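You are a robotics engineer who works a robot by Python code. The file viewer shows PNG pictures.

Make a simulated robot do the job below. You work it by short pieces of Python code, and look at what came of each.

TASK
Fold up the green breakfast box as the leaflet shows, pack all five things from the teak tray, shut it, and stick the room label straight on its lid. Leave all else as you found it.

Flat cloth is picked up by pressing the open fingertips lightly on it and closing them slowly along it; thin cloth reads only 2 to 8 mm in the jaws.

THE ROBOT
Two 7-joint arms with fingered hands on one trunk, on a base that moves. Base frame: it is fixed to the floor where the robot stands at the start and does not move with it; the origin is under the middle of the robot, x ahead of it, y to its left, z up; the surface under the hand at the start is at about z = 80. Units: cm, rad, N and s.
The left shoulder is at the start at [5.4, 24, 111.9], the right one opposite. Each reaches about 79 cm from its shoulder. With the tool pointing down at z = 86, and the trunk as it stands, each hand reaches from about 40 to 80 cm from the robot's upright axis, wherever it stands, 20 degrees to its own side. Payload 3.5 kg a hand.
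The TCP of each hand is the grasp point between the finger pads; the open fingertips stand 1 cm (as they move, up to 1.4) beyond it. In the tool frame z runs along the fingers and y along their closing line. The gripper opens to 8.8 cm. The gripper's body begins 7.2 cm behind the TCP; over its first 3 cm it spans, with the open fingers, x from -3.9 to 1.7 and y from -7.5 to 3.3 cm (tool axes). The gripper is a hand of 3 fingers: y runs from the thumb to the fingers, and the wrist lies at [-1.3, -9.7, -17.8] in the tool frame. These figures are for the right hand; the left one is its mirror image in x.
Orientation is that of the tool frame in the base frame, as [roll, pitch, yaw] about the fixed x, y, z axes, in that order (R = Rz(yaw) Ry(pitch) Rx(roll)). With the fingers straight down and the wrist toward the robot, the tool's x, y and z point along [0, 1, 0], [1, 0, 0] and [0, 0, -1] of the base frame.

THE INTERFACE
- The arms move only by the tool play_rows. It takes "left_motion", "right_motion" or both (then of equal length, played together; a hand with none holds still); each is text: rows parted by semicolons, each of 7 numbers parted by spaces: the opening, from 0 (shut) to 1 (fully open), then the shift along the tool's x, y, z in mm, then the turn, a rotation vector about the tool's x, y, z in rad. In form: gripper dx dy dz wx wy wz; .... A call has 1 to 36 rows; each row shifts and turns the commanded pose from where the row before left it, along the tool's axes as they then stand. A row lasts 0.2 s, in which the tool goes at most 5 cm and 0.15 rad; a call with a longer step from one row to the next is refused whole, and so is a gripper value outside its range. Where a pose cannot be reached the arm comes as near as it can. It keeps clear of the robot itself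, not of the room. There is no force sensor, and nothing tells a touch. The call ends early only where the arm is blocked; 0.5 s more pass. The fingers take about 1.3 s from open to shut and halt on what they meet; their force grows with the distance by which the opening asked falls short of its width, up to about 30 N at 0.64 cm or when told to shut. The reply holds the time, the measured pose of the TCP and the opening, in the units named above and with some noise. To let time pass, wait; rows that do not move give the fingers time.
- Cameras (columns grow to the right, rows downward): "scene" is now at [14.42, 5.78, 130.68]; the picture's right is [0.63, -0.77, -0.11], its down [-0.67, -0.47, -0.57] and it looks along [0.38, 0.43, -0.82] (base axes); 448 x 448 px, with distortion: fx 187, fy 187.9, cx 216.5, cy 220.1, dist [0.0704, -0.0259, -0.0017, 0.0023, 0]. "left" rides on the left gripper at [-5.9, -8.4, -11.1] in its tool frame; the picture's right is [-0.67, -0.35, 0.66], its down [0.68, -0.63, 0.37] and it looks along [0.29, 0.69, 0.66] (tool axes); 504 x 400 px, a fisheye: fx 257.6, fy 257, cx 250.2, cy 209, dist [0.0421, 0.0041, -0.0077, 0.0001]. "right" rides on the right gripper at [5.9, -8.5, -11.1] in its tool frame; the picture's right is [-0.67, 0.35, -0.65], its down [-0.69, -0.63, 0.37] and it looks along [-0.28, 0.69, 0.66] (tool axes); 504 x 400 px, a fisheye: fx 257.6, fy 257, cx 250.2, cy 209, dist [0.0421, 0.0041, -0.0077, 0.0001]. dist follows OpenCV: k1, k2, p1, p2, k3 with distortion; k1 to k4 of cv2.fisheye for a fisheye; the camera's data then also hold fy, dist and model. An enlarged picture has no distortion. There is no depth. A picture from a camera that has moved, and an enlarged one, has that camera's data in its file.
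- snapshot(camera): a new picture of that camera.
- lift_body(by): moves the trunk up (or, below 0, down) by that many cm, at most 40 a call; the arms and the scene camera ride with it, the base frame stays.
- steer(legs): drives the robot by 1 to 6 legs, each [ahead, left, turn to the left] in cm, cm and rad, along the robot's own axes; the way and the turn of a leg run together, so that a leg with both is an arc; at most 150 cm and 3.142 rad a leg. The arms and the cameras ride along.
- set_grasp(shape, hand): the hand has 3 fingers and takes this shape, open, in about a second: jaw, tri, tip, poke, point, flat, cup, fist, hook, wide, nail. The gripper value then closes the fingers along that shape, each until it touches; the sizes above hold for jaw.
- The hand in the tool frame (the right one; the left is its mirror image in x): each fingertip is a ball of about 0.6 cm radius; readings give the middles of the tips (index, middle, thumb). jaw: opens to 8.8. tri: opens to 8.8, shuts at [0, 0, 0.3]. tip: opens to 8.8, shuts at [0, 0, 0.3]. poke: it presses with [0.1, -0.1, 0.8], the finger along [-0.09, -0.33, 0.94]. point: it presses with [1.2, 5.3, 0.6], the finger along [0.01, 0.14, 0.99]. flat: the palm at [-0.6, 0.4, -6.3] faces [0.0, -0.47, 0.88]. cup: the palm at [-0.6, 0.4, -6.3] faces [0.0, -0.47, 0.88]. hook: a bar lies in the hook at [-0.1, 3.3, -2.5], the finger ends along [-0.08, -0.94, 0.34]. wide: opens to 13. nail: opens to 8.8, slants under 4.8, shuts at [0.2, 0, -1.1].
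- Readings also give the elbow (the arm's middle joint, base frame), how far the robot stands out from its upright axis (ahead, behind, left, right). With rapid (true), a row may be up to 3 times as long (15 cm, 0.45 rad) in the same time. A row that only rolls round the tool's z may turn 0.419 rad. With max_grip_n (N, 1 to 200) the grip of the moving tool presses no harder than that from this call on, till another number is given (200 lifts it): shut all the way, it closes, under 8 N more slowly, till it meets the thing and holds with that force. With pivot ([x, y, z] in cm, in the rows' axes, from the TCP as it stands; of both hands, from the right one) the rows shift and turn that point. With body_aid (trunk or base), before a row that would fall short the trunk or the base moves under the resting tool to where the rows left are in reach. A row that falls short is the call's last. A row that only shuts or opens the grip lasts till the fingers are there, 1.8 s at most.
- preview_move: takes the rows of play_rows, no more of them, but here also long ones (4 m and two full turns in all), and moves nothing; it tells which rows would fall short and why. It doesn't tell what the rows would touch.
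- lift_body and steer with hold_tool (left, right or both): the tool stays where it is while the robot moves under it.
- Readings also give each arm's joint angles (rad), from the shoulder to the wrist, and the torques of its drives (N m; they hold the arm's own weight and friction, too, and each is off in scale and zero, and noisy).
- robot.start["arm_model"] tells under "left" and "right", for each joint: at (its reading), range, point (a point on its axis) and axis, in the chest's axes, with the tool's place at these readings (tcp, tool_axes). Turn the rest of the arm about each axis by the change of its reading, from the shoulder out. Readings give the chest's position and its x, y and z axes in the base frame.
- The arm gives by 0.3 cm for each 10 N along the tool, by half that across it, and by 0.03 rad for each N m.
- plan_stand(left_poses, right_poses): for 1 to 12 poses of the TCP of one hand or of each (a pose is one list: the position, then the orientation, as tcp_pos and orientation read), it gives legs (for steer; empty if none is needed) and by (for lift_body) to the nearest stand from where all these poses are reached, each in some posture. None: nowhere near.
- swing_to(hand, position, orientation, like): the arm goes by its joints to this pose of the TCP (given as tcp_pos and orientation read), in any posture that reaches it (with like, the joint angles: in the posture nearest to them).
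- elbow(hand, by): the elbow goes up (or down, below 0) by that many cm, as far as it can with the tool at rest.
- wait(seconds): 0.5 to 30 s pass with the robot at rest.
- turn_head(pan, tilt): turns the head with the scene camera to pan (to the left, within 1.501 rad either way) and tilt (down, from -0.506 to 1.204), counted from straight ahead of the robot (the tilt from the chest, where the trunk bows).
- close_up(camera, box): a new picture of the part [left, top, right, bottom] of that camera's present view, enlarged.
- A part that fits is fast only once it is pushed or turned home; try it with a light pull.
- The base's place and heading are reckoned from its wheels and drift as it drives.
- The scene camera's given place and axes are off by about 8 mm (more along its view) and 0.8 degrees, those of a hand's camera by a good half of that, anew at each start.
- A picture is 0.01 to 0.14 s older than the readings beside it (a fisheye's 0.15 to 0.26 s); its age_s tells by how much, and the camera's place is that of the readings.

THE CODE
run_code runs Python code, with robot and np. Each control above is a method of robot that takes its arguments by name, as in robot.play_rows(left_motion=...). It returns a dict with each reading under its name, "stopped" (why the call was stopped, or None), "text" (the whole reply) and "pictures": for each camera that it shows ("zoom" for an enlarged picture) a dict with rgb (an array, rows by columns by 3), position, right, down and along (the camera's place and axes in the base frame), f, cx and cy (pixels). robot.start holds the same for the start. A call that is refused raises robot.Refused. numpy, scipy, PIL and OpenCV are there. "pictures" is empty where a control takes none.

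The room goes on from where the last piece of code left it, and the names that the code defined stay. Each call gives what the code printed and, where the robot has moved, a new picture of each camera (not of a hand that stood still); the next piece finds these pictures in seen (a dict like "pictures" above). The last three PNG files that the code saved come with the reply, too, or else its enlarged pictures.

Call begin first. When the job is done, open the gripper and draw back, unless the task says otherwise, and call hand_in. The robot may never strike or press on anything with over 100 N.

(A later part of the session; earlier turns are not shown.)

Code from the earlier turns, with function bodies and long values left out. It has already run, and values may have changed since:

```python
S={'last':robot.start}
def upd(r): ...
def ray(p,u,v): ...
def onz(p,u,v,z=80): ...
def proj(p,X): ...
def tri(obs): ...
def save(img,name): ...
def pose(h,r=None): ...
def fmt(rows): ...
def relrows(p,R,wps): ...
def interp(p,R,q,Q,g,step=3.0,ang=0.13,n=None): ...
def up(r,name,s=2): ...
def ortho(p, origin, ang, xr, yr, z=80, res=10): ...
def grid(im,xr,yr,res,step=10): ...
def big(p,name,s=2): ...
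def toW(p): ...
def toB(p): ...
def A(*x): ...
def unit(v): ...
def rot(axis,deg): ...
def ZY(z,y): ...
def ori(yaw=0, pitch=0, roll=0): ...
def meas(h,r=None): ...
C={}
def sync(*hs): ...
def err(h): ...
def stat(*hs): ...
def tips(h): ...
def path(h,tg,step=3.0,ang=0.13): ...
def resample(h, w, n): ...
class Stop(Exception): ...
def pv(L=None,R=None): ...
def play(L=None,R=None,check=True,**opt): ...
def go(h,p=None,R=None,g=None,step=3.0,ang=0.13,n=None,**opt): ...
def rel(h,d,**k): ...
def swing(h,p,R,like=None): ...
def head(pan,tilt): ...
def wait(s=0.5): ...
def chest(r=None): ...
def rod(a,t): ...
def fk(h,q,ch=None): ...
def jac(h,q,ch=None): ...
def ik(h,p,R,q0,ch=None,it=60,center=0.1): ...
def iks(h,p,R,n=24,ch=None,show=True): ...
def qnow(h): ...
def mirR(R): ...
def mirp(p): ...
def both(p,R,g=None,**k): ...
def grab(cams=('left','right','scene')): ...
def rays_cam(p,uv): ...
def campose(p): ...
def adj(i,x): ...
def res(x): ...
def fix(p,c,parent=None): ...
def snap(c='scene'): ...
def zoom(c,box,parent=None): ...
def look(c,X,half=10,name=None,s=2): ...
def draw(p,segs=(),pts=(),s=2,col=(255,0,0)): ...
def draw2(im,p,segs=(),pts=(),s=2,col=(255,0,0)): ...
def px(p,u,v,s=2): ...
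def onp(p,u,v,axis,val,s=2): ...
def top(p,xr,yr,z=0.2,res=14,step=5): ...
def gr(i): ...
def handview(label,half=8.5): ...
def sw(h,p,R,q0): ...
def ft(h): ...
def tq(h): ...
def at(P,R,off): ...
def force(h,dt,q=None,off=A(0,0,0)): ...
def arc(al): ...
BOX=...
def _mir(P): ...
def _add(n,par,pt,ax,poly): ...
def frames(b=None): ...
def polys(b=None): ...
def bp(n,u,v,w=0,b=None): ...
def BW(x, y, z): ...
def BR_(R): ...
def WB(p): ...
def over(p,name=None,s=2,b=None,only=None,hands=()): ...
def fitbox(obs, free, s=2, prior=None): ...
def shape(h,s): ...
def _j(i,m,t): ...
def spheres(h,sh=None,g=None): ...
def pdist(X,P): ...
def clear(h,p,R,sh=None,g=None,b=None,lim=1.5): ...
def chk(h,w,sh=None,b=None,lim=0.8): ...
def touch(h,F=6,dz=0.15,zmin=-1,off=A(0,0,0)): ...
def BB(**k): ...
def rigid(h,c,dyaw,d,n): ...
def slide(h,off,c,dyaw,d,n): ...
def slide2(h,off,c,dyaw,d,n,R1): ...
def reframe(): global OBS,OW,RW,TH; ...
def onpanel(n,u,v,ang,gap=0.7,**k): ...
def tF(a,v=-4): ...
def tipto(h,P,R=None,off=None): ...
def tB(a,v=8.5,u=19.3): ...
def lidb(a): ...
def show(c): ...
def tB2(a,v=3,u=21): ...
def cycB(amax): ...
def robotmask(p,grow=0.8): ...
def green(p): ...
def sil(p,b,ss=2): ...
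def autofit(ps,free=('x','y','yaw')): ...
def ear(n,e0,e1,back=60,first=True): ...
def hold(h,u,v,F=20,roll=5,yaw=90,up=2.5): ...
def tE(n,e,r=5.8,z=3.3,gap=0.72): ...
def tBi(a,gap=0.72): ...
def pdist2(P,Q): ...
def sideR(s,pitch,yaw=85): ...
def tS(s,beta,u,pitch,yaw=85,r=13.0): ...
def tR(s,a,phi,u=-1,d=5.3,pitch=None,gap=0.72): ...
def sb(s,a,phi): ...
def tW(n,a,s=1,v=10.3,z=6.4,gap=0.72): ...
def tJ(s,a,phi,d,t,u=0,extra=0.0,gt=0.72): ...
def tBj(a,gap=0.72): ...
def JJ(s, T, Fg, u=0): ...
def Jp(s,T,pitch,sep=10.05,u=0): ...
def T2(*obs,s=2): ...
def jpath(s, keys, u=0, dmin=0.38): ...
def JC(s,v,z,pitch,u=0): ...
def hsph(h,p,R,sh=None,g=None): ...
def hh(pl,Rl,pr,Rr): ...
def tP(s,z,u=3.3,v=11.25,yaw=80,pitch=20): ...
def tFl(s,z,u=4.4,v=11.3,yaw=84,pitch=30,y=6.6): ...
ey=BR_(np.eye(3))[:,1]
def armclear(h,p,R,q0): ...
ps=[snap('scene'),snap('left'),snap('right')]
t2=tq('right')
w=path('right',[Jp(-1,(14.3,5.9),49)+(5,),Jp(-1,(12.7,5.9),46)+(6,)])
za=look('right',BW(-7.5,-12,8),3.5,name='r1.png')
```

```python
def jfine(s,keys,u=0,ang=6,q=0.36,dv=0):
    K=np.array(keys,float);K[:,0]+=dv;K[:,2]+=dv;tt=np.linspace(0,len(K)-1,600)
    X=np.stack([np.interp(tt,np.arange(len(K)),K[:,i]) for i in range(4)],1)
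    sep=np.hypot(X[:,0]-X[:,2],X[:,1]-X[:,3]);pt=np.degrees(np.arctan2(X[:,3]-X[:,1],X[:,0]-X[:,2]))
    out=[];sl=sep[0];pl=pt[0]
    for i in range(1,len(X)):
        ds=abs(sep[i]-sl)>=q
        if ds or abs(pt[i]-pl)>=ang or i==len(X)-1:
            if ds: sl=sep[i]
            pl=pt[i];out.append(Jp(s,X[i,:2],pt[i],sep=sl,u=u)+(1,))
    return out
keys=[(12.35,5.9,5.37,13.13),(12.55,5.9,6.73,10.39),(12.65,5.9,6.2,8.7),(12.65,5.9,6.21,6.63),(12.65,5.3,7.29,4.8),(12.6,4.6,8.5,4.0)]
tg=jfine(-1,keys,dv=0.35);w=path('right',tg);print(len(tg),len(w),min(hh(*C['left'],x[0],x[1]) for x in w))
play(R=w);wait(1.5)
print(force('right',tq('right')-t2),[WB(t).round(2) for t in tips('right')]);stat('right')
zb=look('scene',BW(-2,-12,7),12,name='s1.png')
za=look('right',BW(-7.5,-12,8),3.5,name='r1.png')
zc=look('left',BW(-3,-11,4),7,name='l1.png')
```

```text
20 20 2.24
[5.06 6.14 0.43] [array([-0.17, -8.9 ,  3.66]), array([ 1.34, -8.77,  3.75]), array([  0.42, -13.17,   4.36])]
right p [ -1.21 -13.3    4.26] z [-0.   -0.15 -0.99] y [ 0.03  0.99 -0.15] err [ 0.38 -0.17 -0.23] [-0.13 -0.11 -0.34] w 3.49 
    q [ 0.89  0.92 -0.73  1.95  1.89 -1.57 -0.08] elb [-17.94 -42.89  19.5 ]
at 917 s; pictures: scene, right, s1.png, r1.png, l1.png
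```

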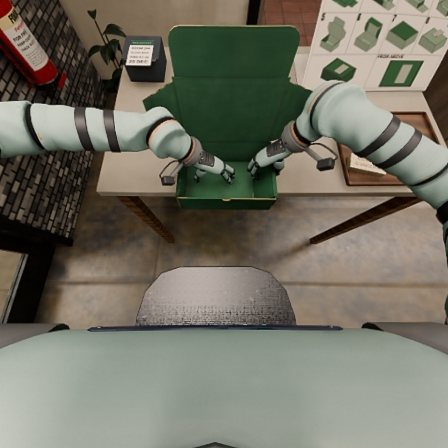

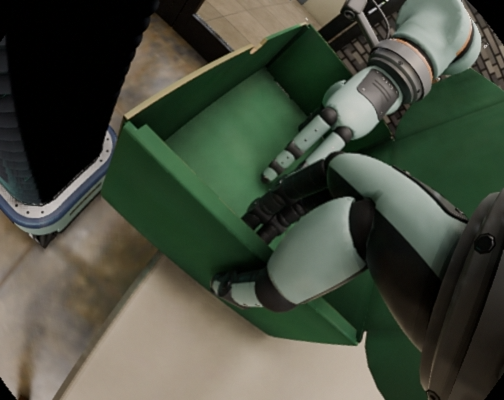

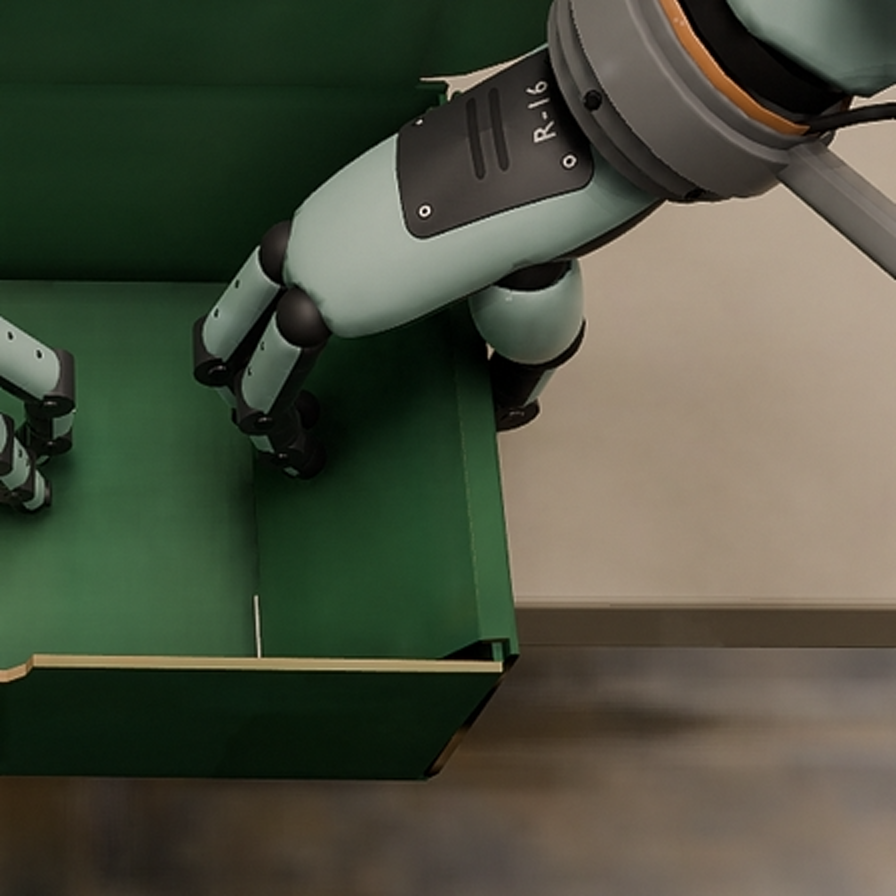

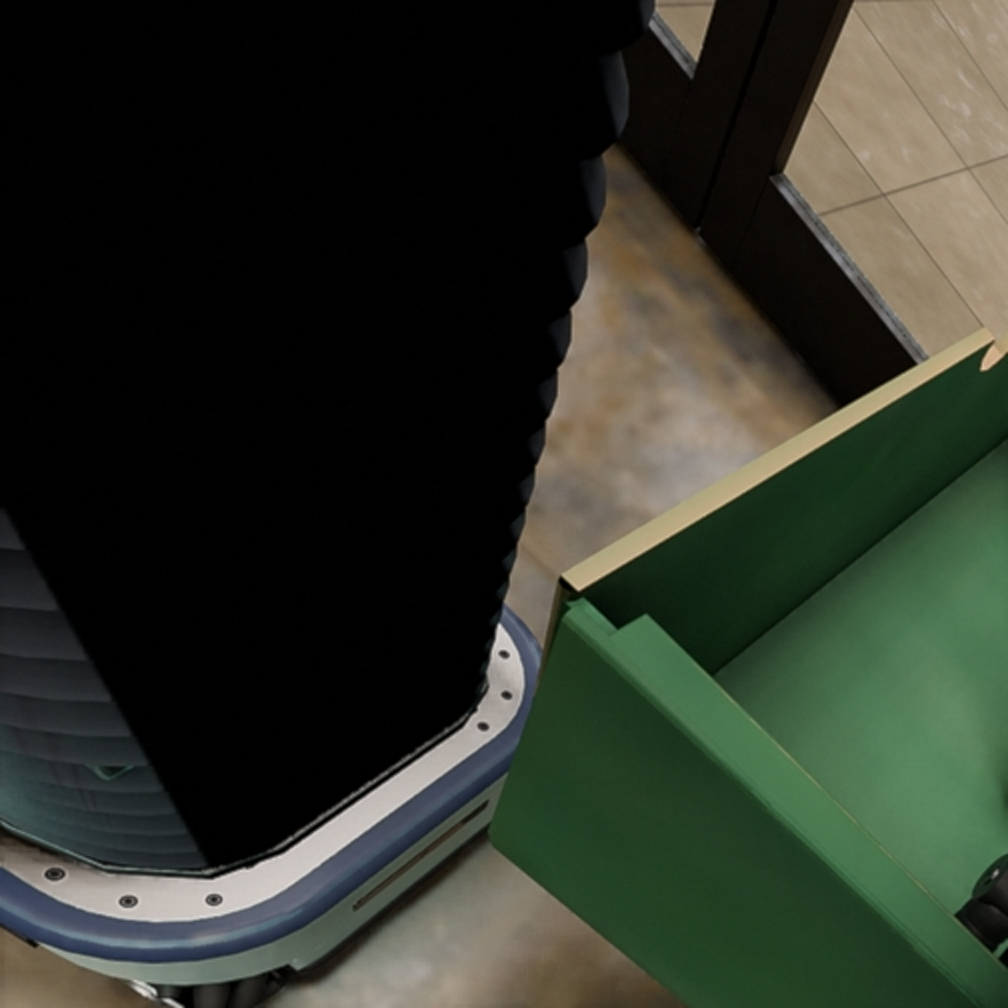

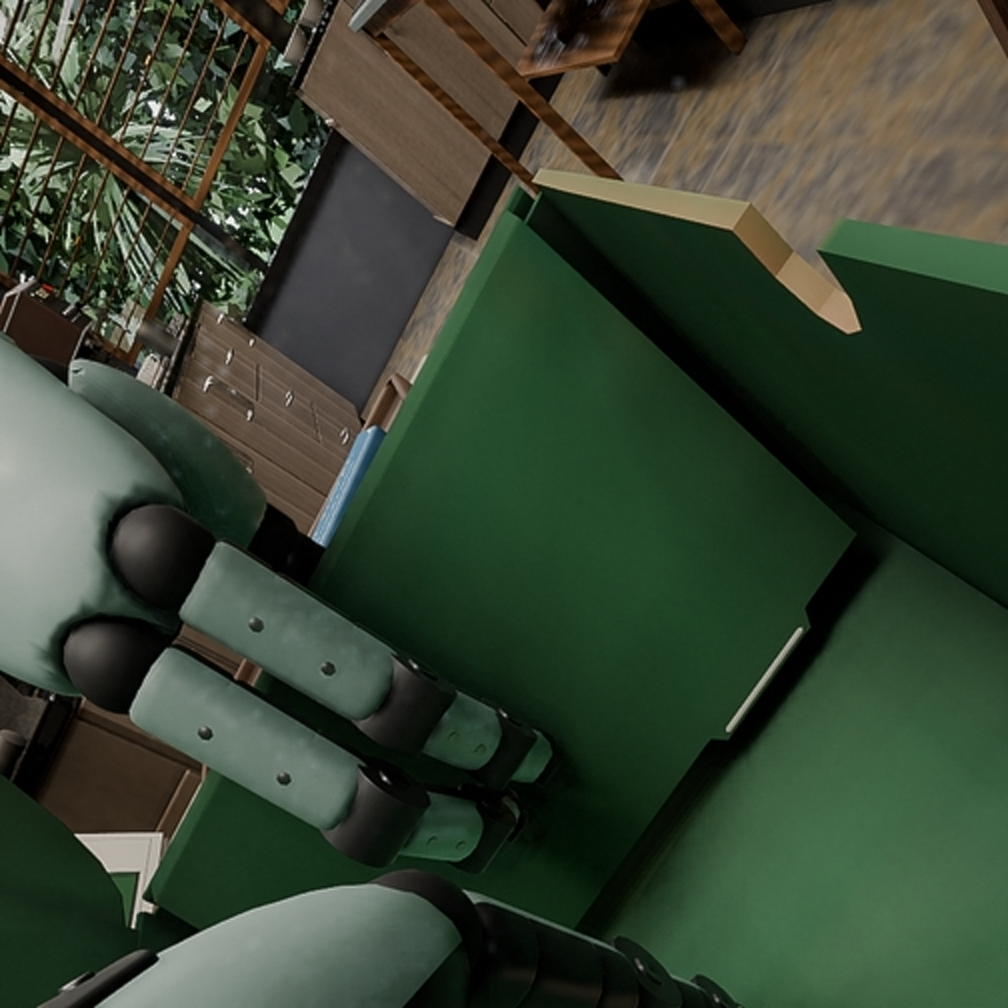

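```python
keys=[(12.6,4.6,8.5,4.0),(12.65,3.9,9.96,3.5),(12.6,3.4,10.7,3.3)]
tg=jfine(-1,keys,dv=0.35);w=path('right',tg);print([round(x[2],2) for x in w])
play(R=w);wait(1.5)
print(force('right',tq('right')-t2),[WB(t).round(2) for t in tips('right')]);stat('right')
zb=look('scene',BW(-2,-12,5),9,name='s1.png')
za=look('left',BW(-4,-11.7,0.3),2.5,name='l0.png')
zc=look('left',BW(-3,-11,4),7,name='l1.png')
```

```text
[0.29, 0.25, 0.21, 0.16, 0.12, 0.08, 0.08]
[  9.64   0.29 -17.04] [array([ -0.19, -10.41,   4.02]), array([  1.17, -10.25,   3.88]), array([  0.24, -13.06,   4.19])]
right p [ -1.49 -14.08   4.22] z [ 0.01 -0.04 -1.  ] y [ 0.02  1.   -0.04] err [0.12 0.15 0.67] [ 0.56 -0.53  0.  ] w 2.09 
    q [ 0.8   0.94 -0.65  1.94  1.92 -1.49 -0.22] elb [-19.37 -44.22  18.63]
at 925 s; pictures: scene, right, s1.png, l0.png, l1.png
```

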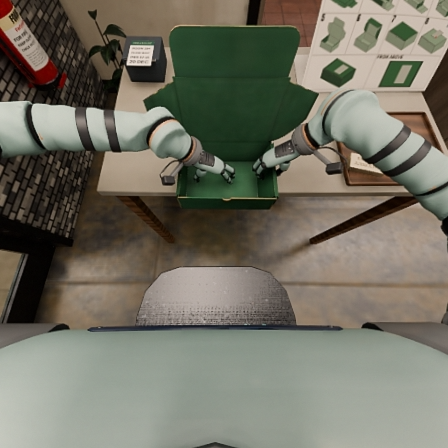

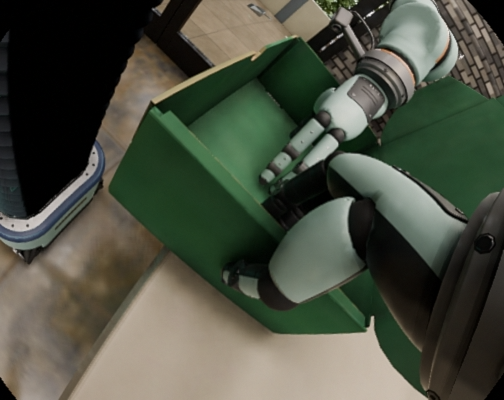

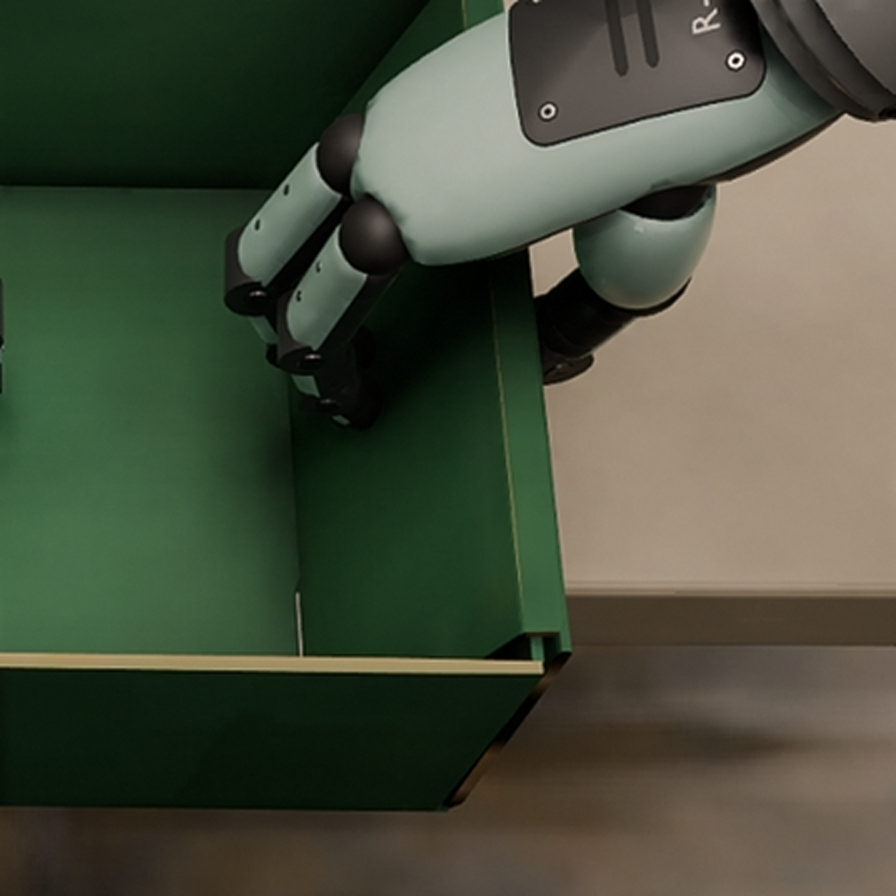

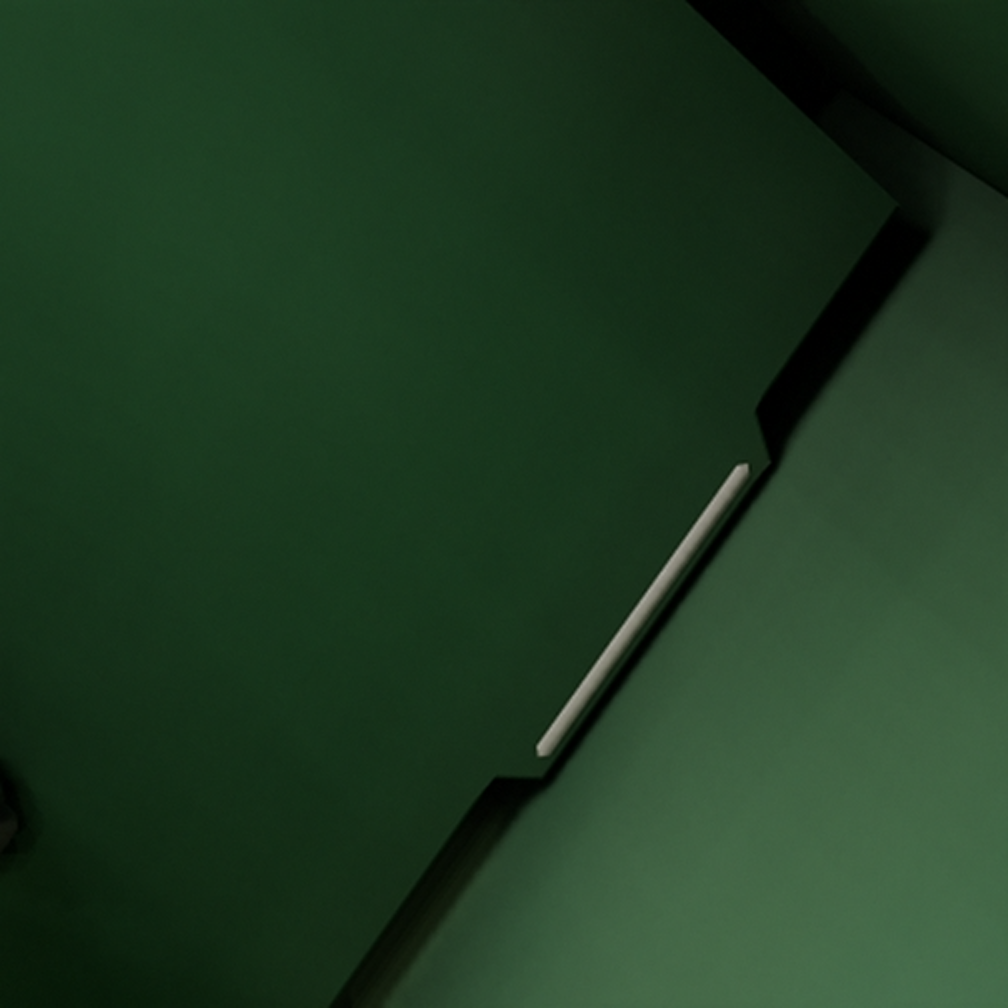

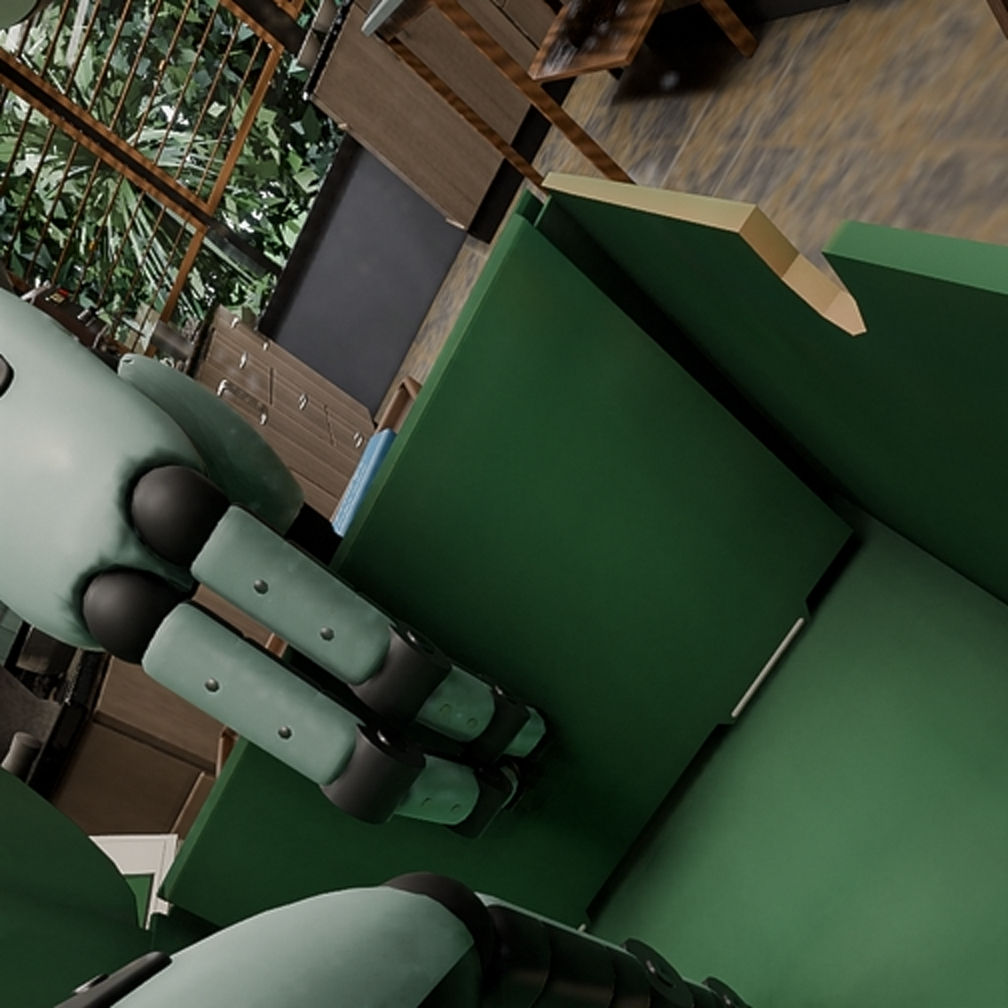

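```python
for k in range(4):
    rel('right',(0,0,0.33),n=2,check=False);wait(0.5)
    f=force('right',tq('right')-t2);print(k,f.round(1),err('right')[0].round(2),[WB(t).round(2) for t in tips('right')])
stat('right')
zb=look('scene',BW(-2,-12,5),9,name='s1.png')
za=look('left',BW(-4,-11.7,0.3),2.5,name='l0.png')
```

```text
0 [ 9.1  6.2 -8.5] [ 0.16 -0.05  0.35] [array([ -0.17, -10.84,   4.08]), array([  1.08, -10.7 ,   4.12]), array([  0.25, -13.15,   4.26])]
1 [ 8.1  7.9 -0.4] [ 0.12 -0.11 -0.18] [array([  0.  , -10.99,   3.87]), array([  1.08, -10.96,   3.85]), array([  0.2 , -13.  ,   4.03])]
2 [1.5 8.  2.8] [ 0.33 -0.12 -0.3 ] [array([ -0.27, -11.36,   3.98]), array([  1.2 , -11.2 ,   4.03]), array([  0.39, -12.83,   4.25])]
3 [3.2 5.  6.1] [ 0.21 -0.21 -0.41] [array([ -0.32, -11.21,   4.22]), array([  1.2 , -11.22,   4.22]), array([  0.26, -12.97,   4.46])]
right p [ -1.41 -14.43   4.46] z [ 0.   -0.05 -1.  ] y [ 0.02  1.   -0.05] err [ 0.21 -0.21 -0.41] [ 0.11 -0.29 -0.17] w 1.05 
    q [ 0.81  0.96 -0.65  1.95  1.93 -1.5  -0.2 ] elb [-19.79 -44.28  18.83]
at 934 s; pictures: scene, right, s1.png, l0.png
```

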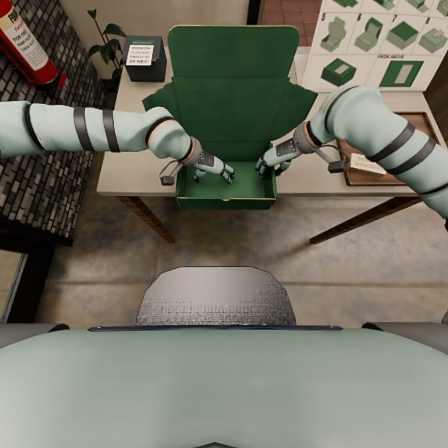

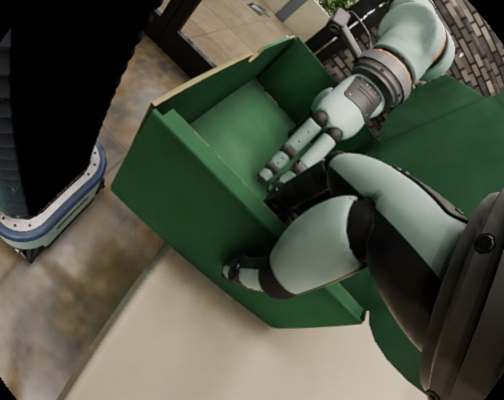

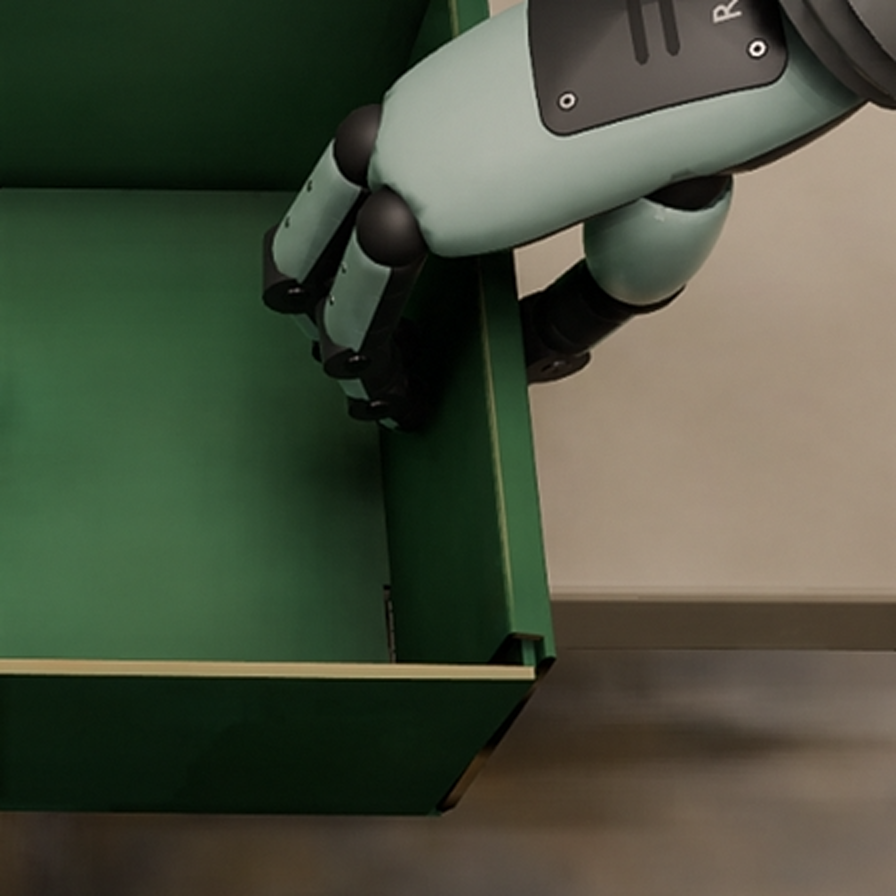

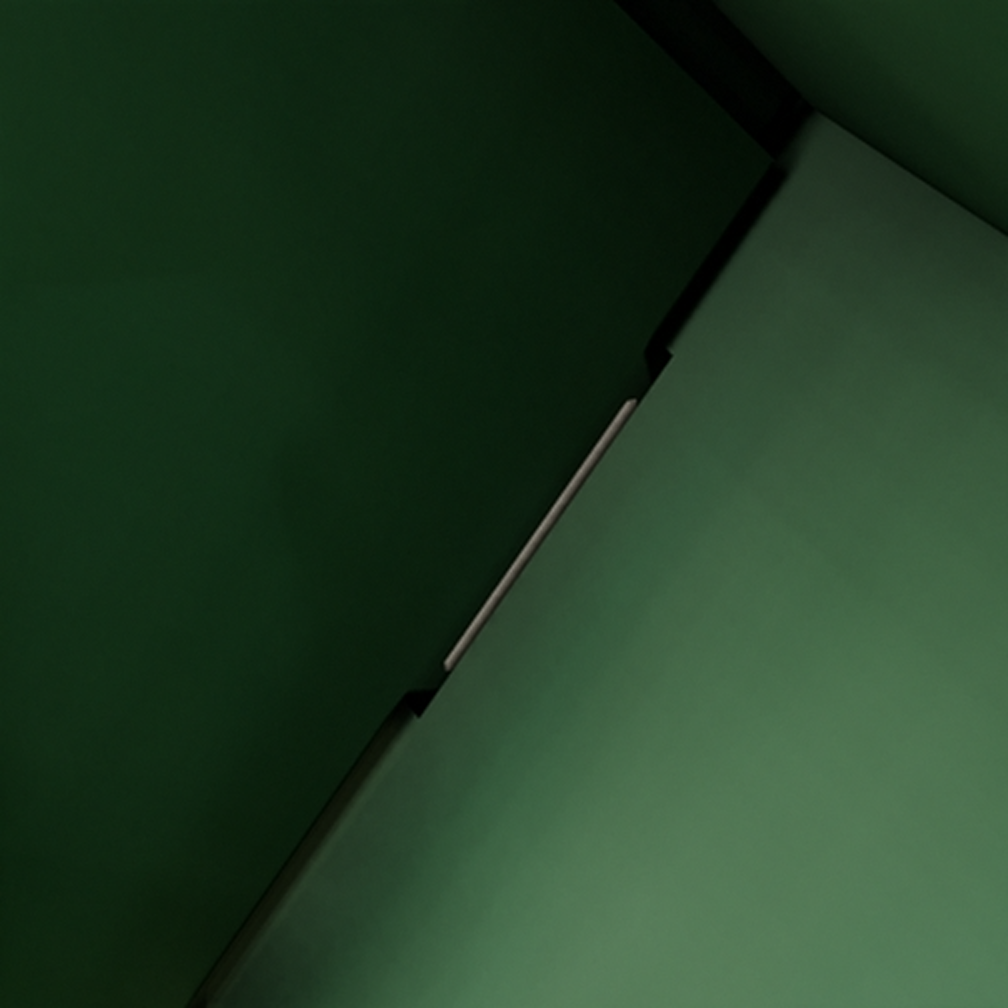

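```python
rel('right',A(0,0,-0.7)-ey*0.2,n=3,check=False);wait(0.5)
go('right',g=0.2,n=2,check=False);wait(0.5)
go('right',g=0.5,n=3,check=False);wait(1.5)
za=look('left',BW(-4,-11.7,0.3),2.5,name='l0.png')
rel('right',(0,0,9),n=5)
zb=look('scene',BW(0,-9,4),12,name='s1.png')
zc=look('left',BW(-1,-11,3),7,name='l1.png')
```

```text
at 947 s; pictures: scene, right, l0.png, s1.png, l1.png
```

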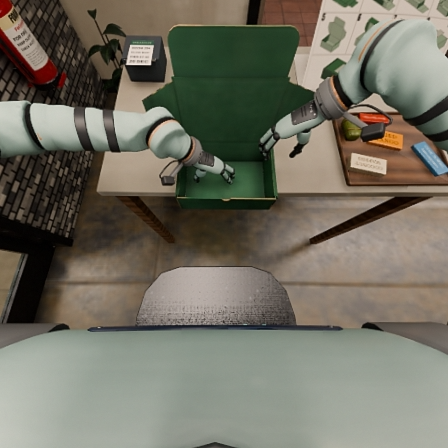

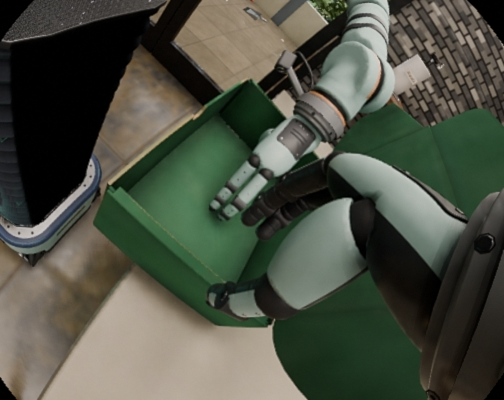

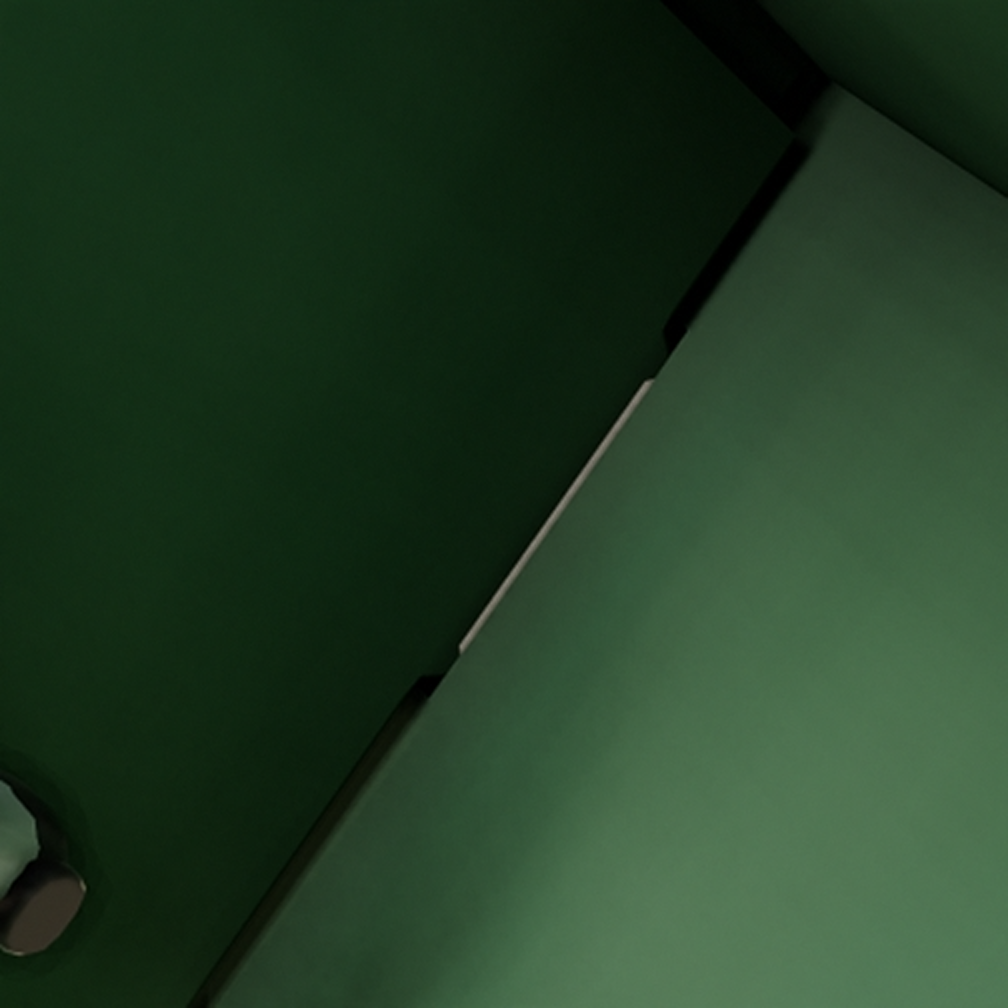

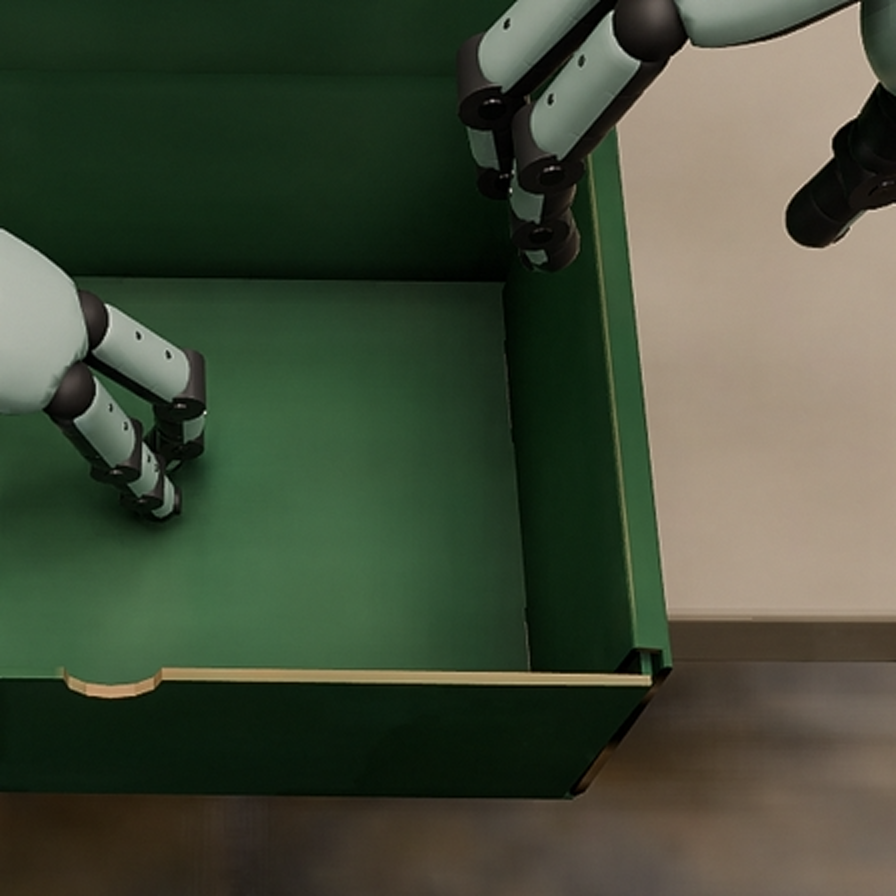

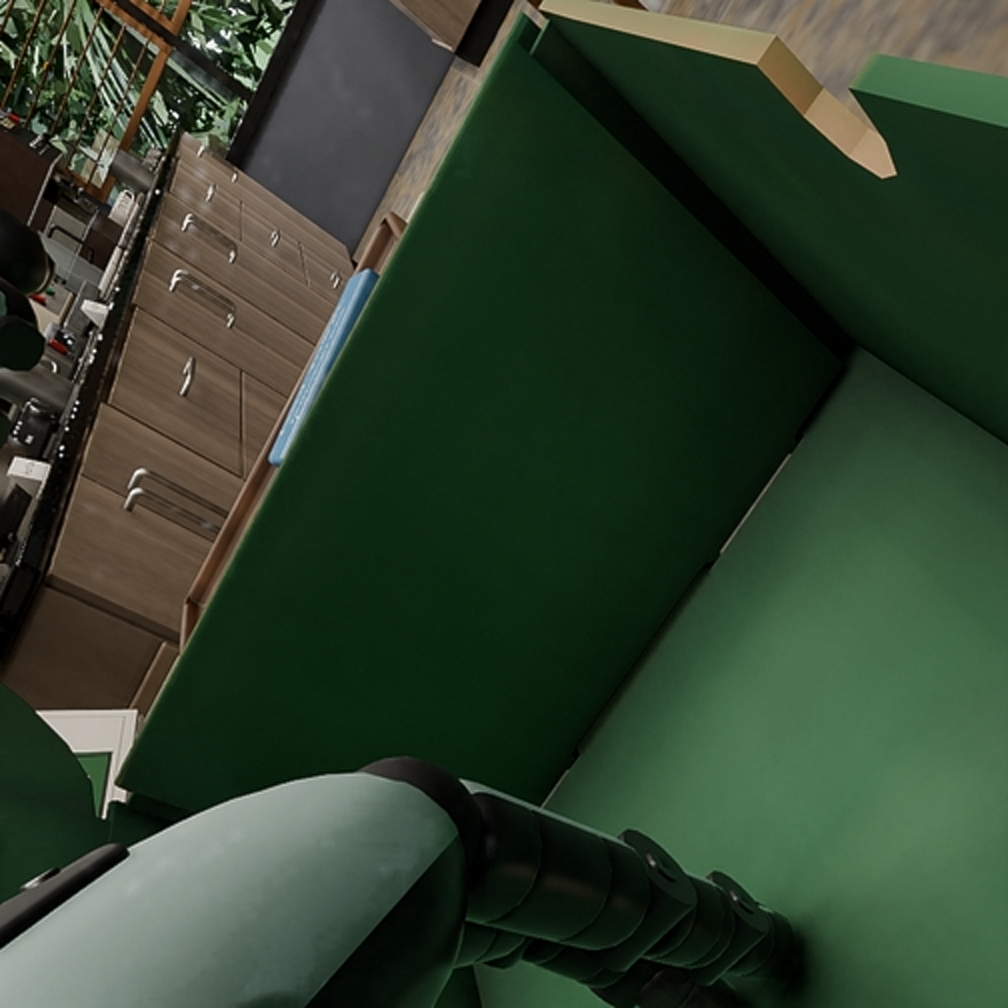

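```python
BOX.update(R=90,R1=90,R2=90)
go('right',C['right'][0]+A(-2,-10,4))
rel('left',(0,0,0.9),n=3,check=False);rel('left',(0,0,2),n=2,check=False)
ps=[snap('scene')];autofit(ps,('x','y','yaw'))
w=path('left',[JC(1,4.5,11.5,0,u=0.3)+(1,),JC(1,11.9,11.5,0)+(0.45,),JC(1,11.9,4.5,0)+(0.45,)]);chk('left',w,lim=0.4);play(L=w)
go('left',g=0.0,n=1,check=False,max_grip_n=10);wait(0.5)
print([WB(t).round(2) for t in tips('left')]);stat('left')
p0,R0=C['left'];go('left',p0+A(8.5,0,0),rot('z',1.2)@R0,n=12)
BOX['x']+=8.5;BOX['yaw']=0
ps=[snap('scene'),snap('right')];autofit(ps,('x','y','yaw'))
for p,n in zip(ps,['s.png','r.png']): over(p,n)
```

```text
fit {'x': -1.3, 'y': -2.38, 'yaw': -0.18}
clear left {}
[array([-0.62, 11.09,  4.44]), array([ 0.77, 10.99,  4.44]), array([-0.2 , 12.84,  4.51])]
left p [-1.41  9.62  4.72] z [-0.  0. -1.] y [-0.01 -1.   -0.  ] err [-0.15  0.1   0.22] [ 0.21  0.06 -0.35] w 0.58 
    q [ 1.39  1.09 -1.42  1.96 -1.59  0.84  2.34] elb [-13.36  43.56  30.66]
fit {'x': 5.9, 'y': -2.49, 'yaw': -7.98}
at 961 s; pictures: scene, right, left, s.png, r.png
```

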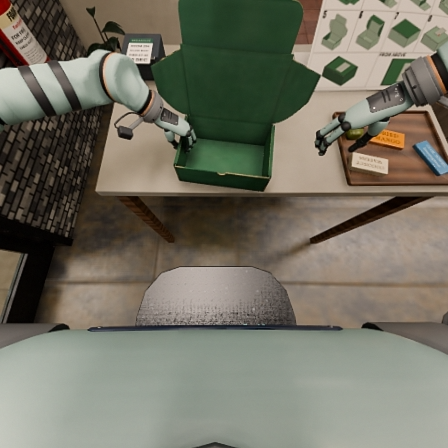

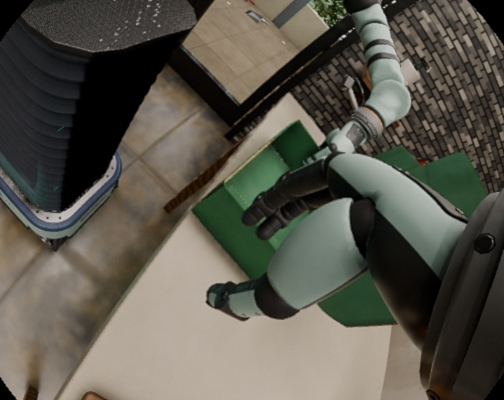

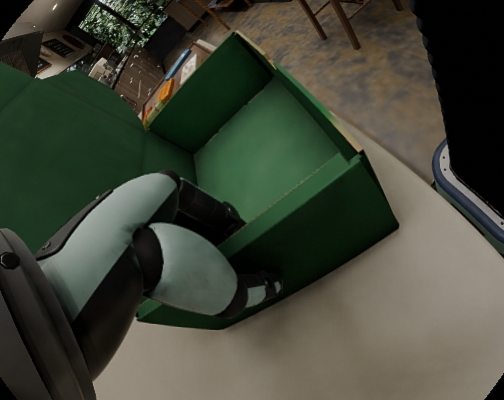

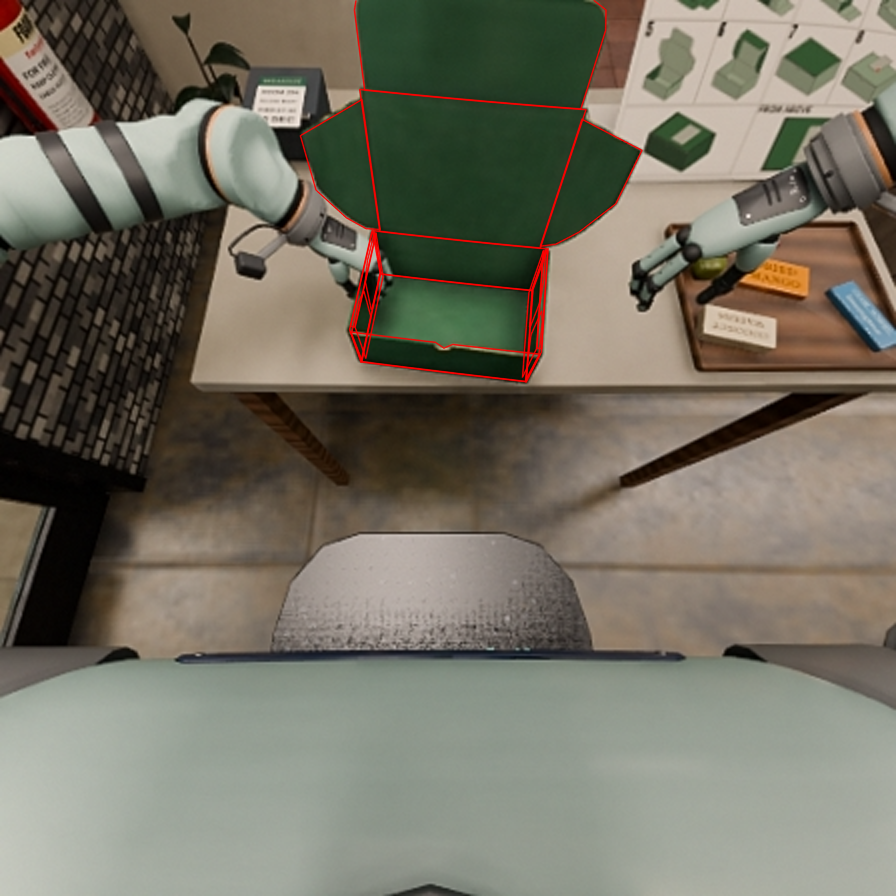

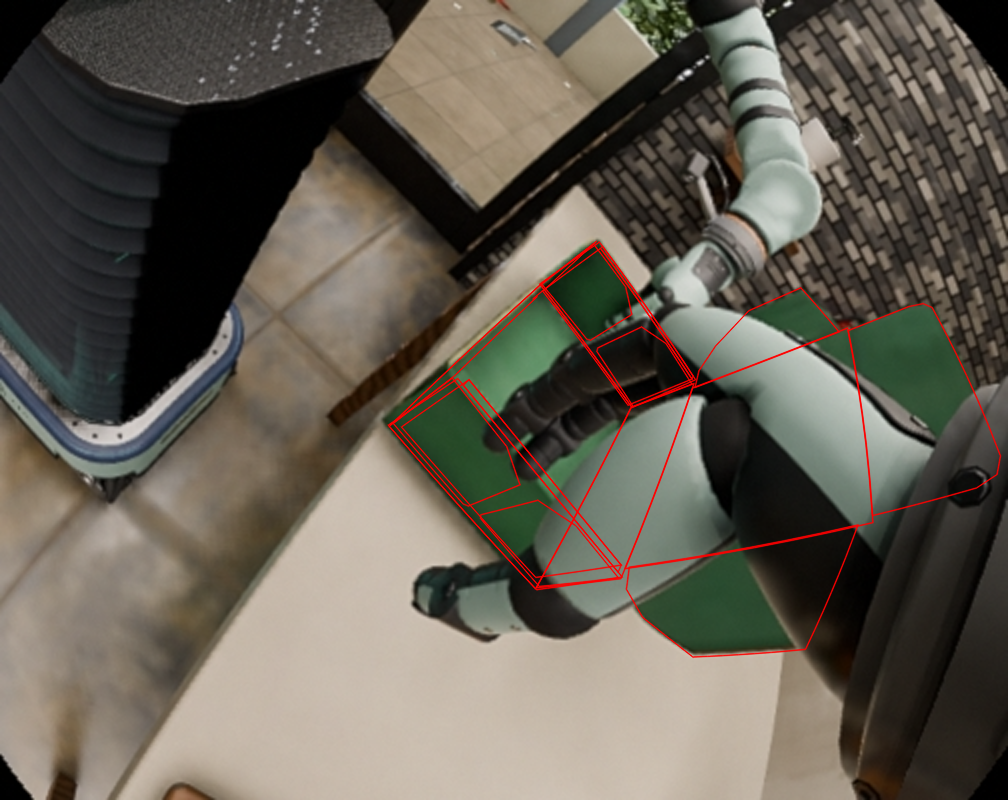

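```python
go('left',g=0.0,n=1,check=False,max_grip_n=18)
p0,R0=C['left'];go('left',p0+A(0.3,0,0),rot('z',9)@R0,n=8);wait(0.5)
BOX.update(x=7.4,yaw=0)
ps=[snap('scene'),snap('right')];autofit(ps,('x','y','yaw'))
for p,n in zip(ps,['s.png','r.png']): over(p,n)
```

```text
fit {'x': 9.52, 'y': -2.2, 'yaw': 6.76}
at 964 s; pictures: scene, left, s.png, r.png
```

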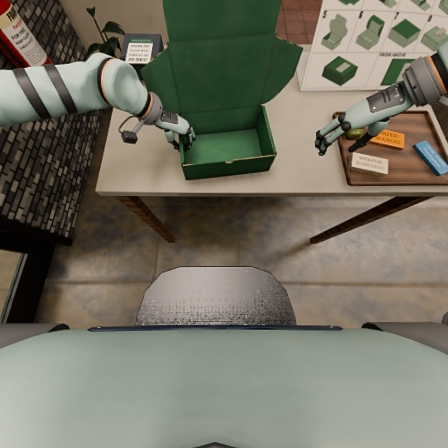

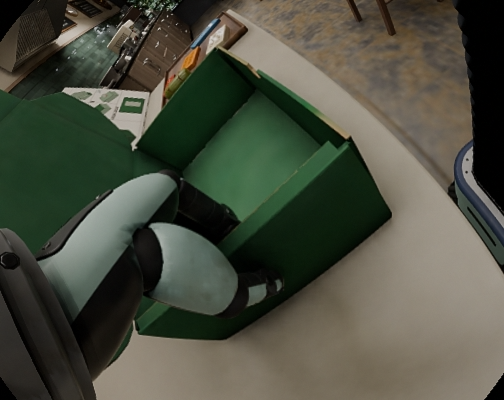

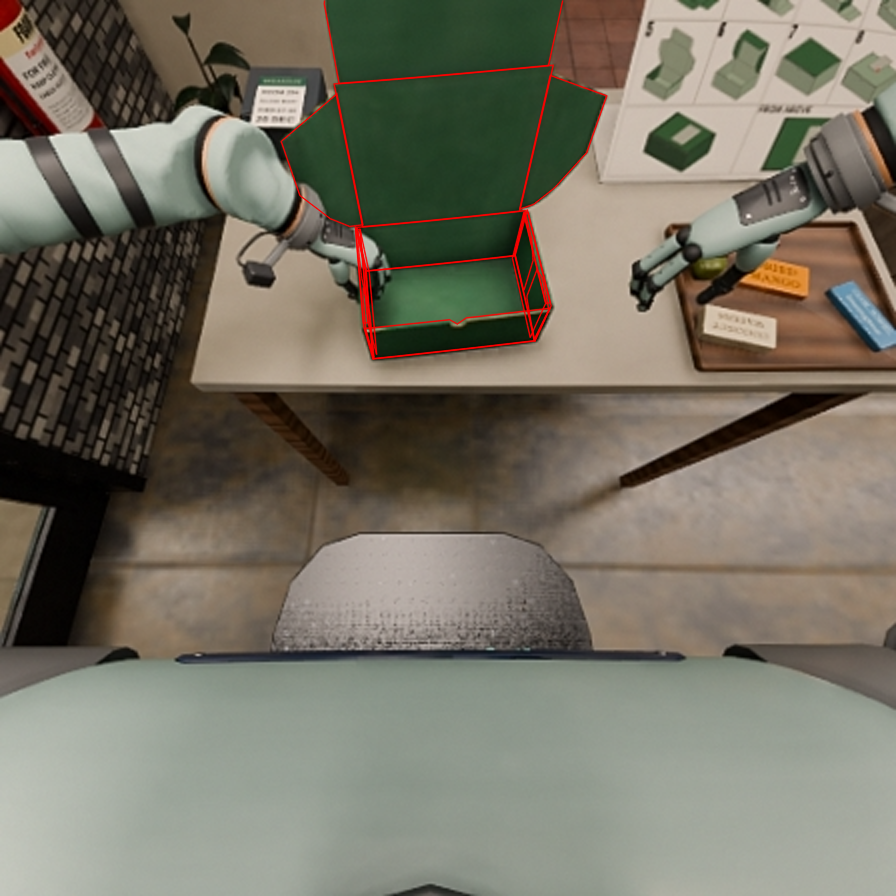

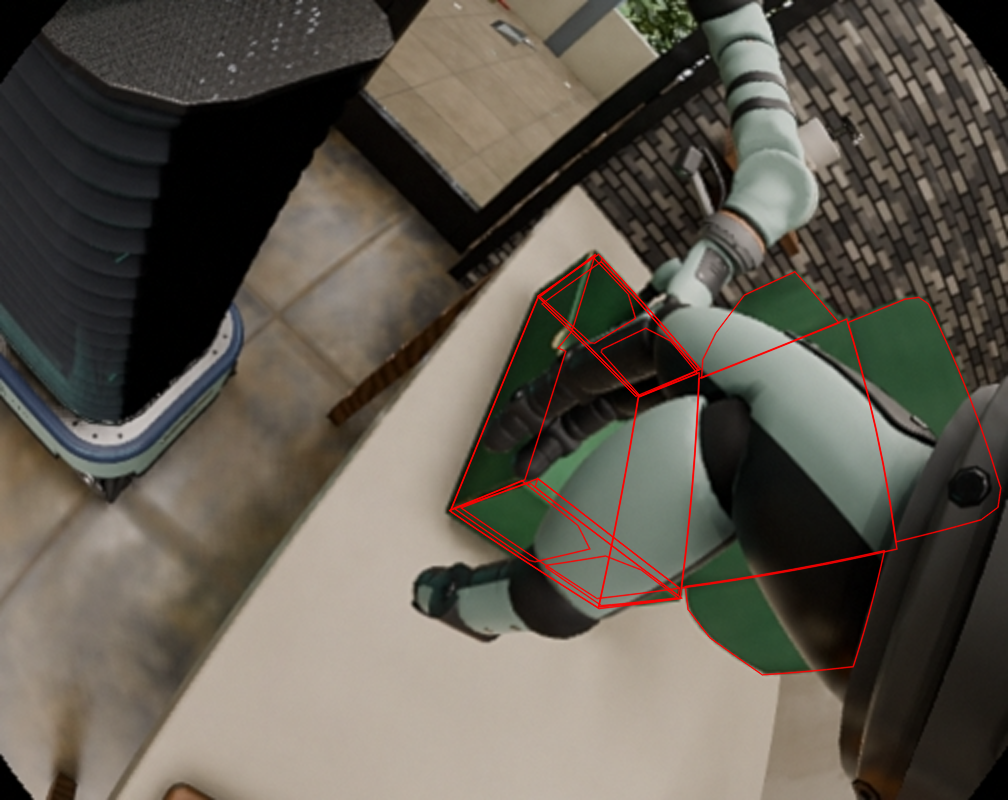

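```python
p0,R0=C['left'];go('left',p0+A(0,0,0),rot('z',-9)@R0,n=8);wait(0.5)
go('left',g=0.4,n=2,check=False,max_grip_n=200);wait(0.5)
rel('left',(0,0,8),n=4)
go('left',C['left'][0]+A(-10,14,3))
BOX.update(x=7.6,yaw=-1)
ps=[snap('scene'),snap('right'),snap('left')];autofit(ps,('x','y','yaw','F','B'))
for p,n in zip(ps,['s.png','r.png','l.png']): over(p,n)
print(S['last']['text'][:1500])
```

```text
fit {'x': 8.96, 'y': -2.25, 'yaw': 6.43, 'F': 95.74, 'B': 84.9}
clock: 971.0
left_tcp_pos: [7.35, 45.32, 95.89]
left_orientation: [3.141, 0.0, 0.438]
left_gripper_width: 3.39
left_shape: jaw
left_fingertips: [[-0.48, 2.39, 0.43], [0.89, 2.31, 0.41], [-0.06, -2.34, 0.27]]
left_joint angles: [1.384, 1.581, -1.215, 2.042, -1.239, 1.157, 1.864]
left_joint torques: [13.91, 4.5, 4.4, -0.82, 0.27, 0.02, 0.05]
left_elbow: [-23.59, 61.92, 117.6]
right_tcp_pos: [26.16, 1.33, 96.73]
right_orientation: [-3.092, 0.005, -2.747]
right_gripper_width: 4.28
right_shape: jaw
right_fingertips: [[0.58, 2.78, 0.42], [-0.88, 2.87, 0.3], [-0.12, -2.78, 0.23]]
right_joint angles: [0.806, 1.36, -0.391, 2.025, 2.442, -1.639, -0.267]
right_joint torques: [6.16, 6.78, 5.54, 0.07, 0.26, 0.26, 0.16]
right_elbow: [17.54, -31.35, 108.64]
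left joints allow a turn about the tool's z of: [5.411, -0.698]
trunk travel left (down, up): [-20.0, 25.4]
robot x, y, heading: [-21.96, 7.06, 0.416]
stands out: [48.0, 24.6, 58.0, 58.3]
chest position: [-19.49, 8.28, 112.01]
chest axes: [[0.9008, 0.397, -0.1758], [-0.4033, 0.9151, -0.0002], [0.1608, 0.0711, 0.9844]]
head pan, tilt: [-0.002, 1.051]
at 971 s; pictures: scene, left, s.png, r.png, l.png
```

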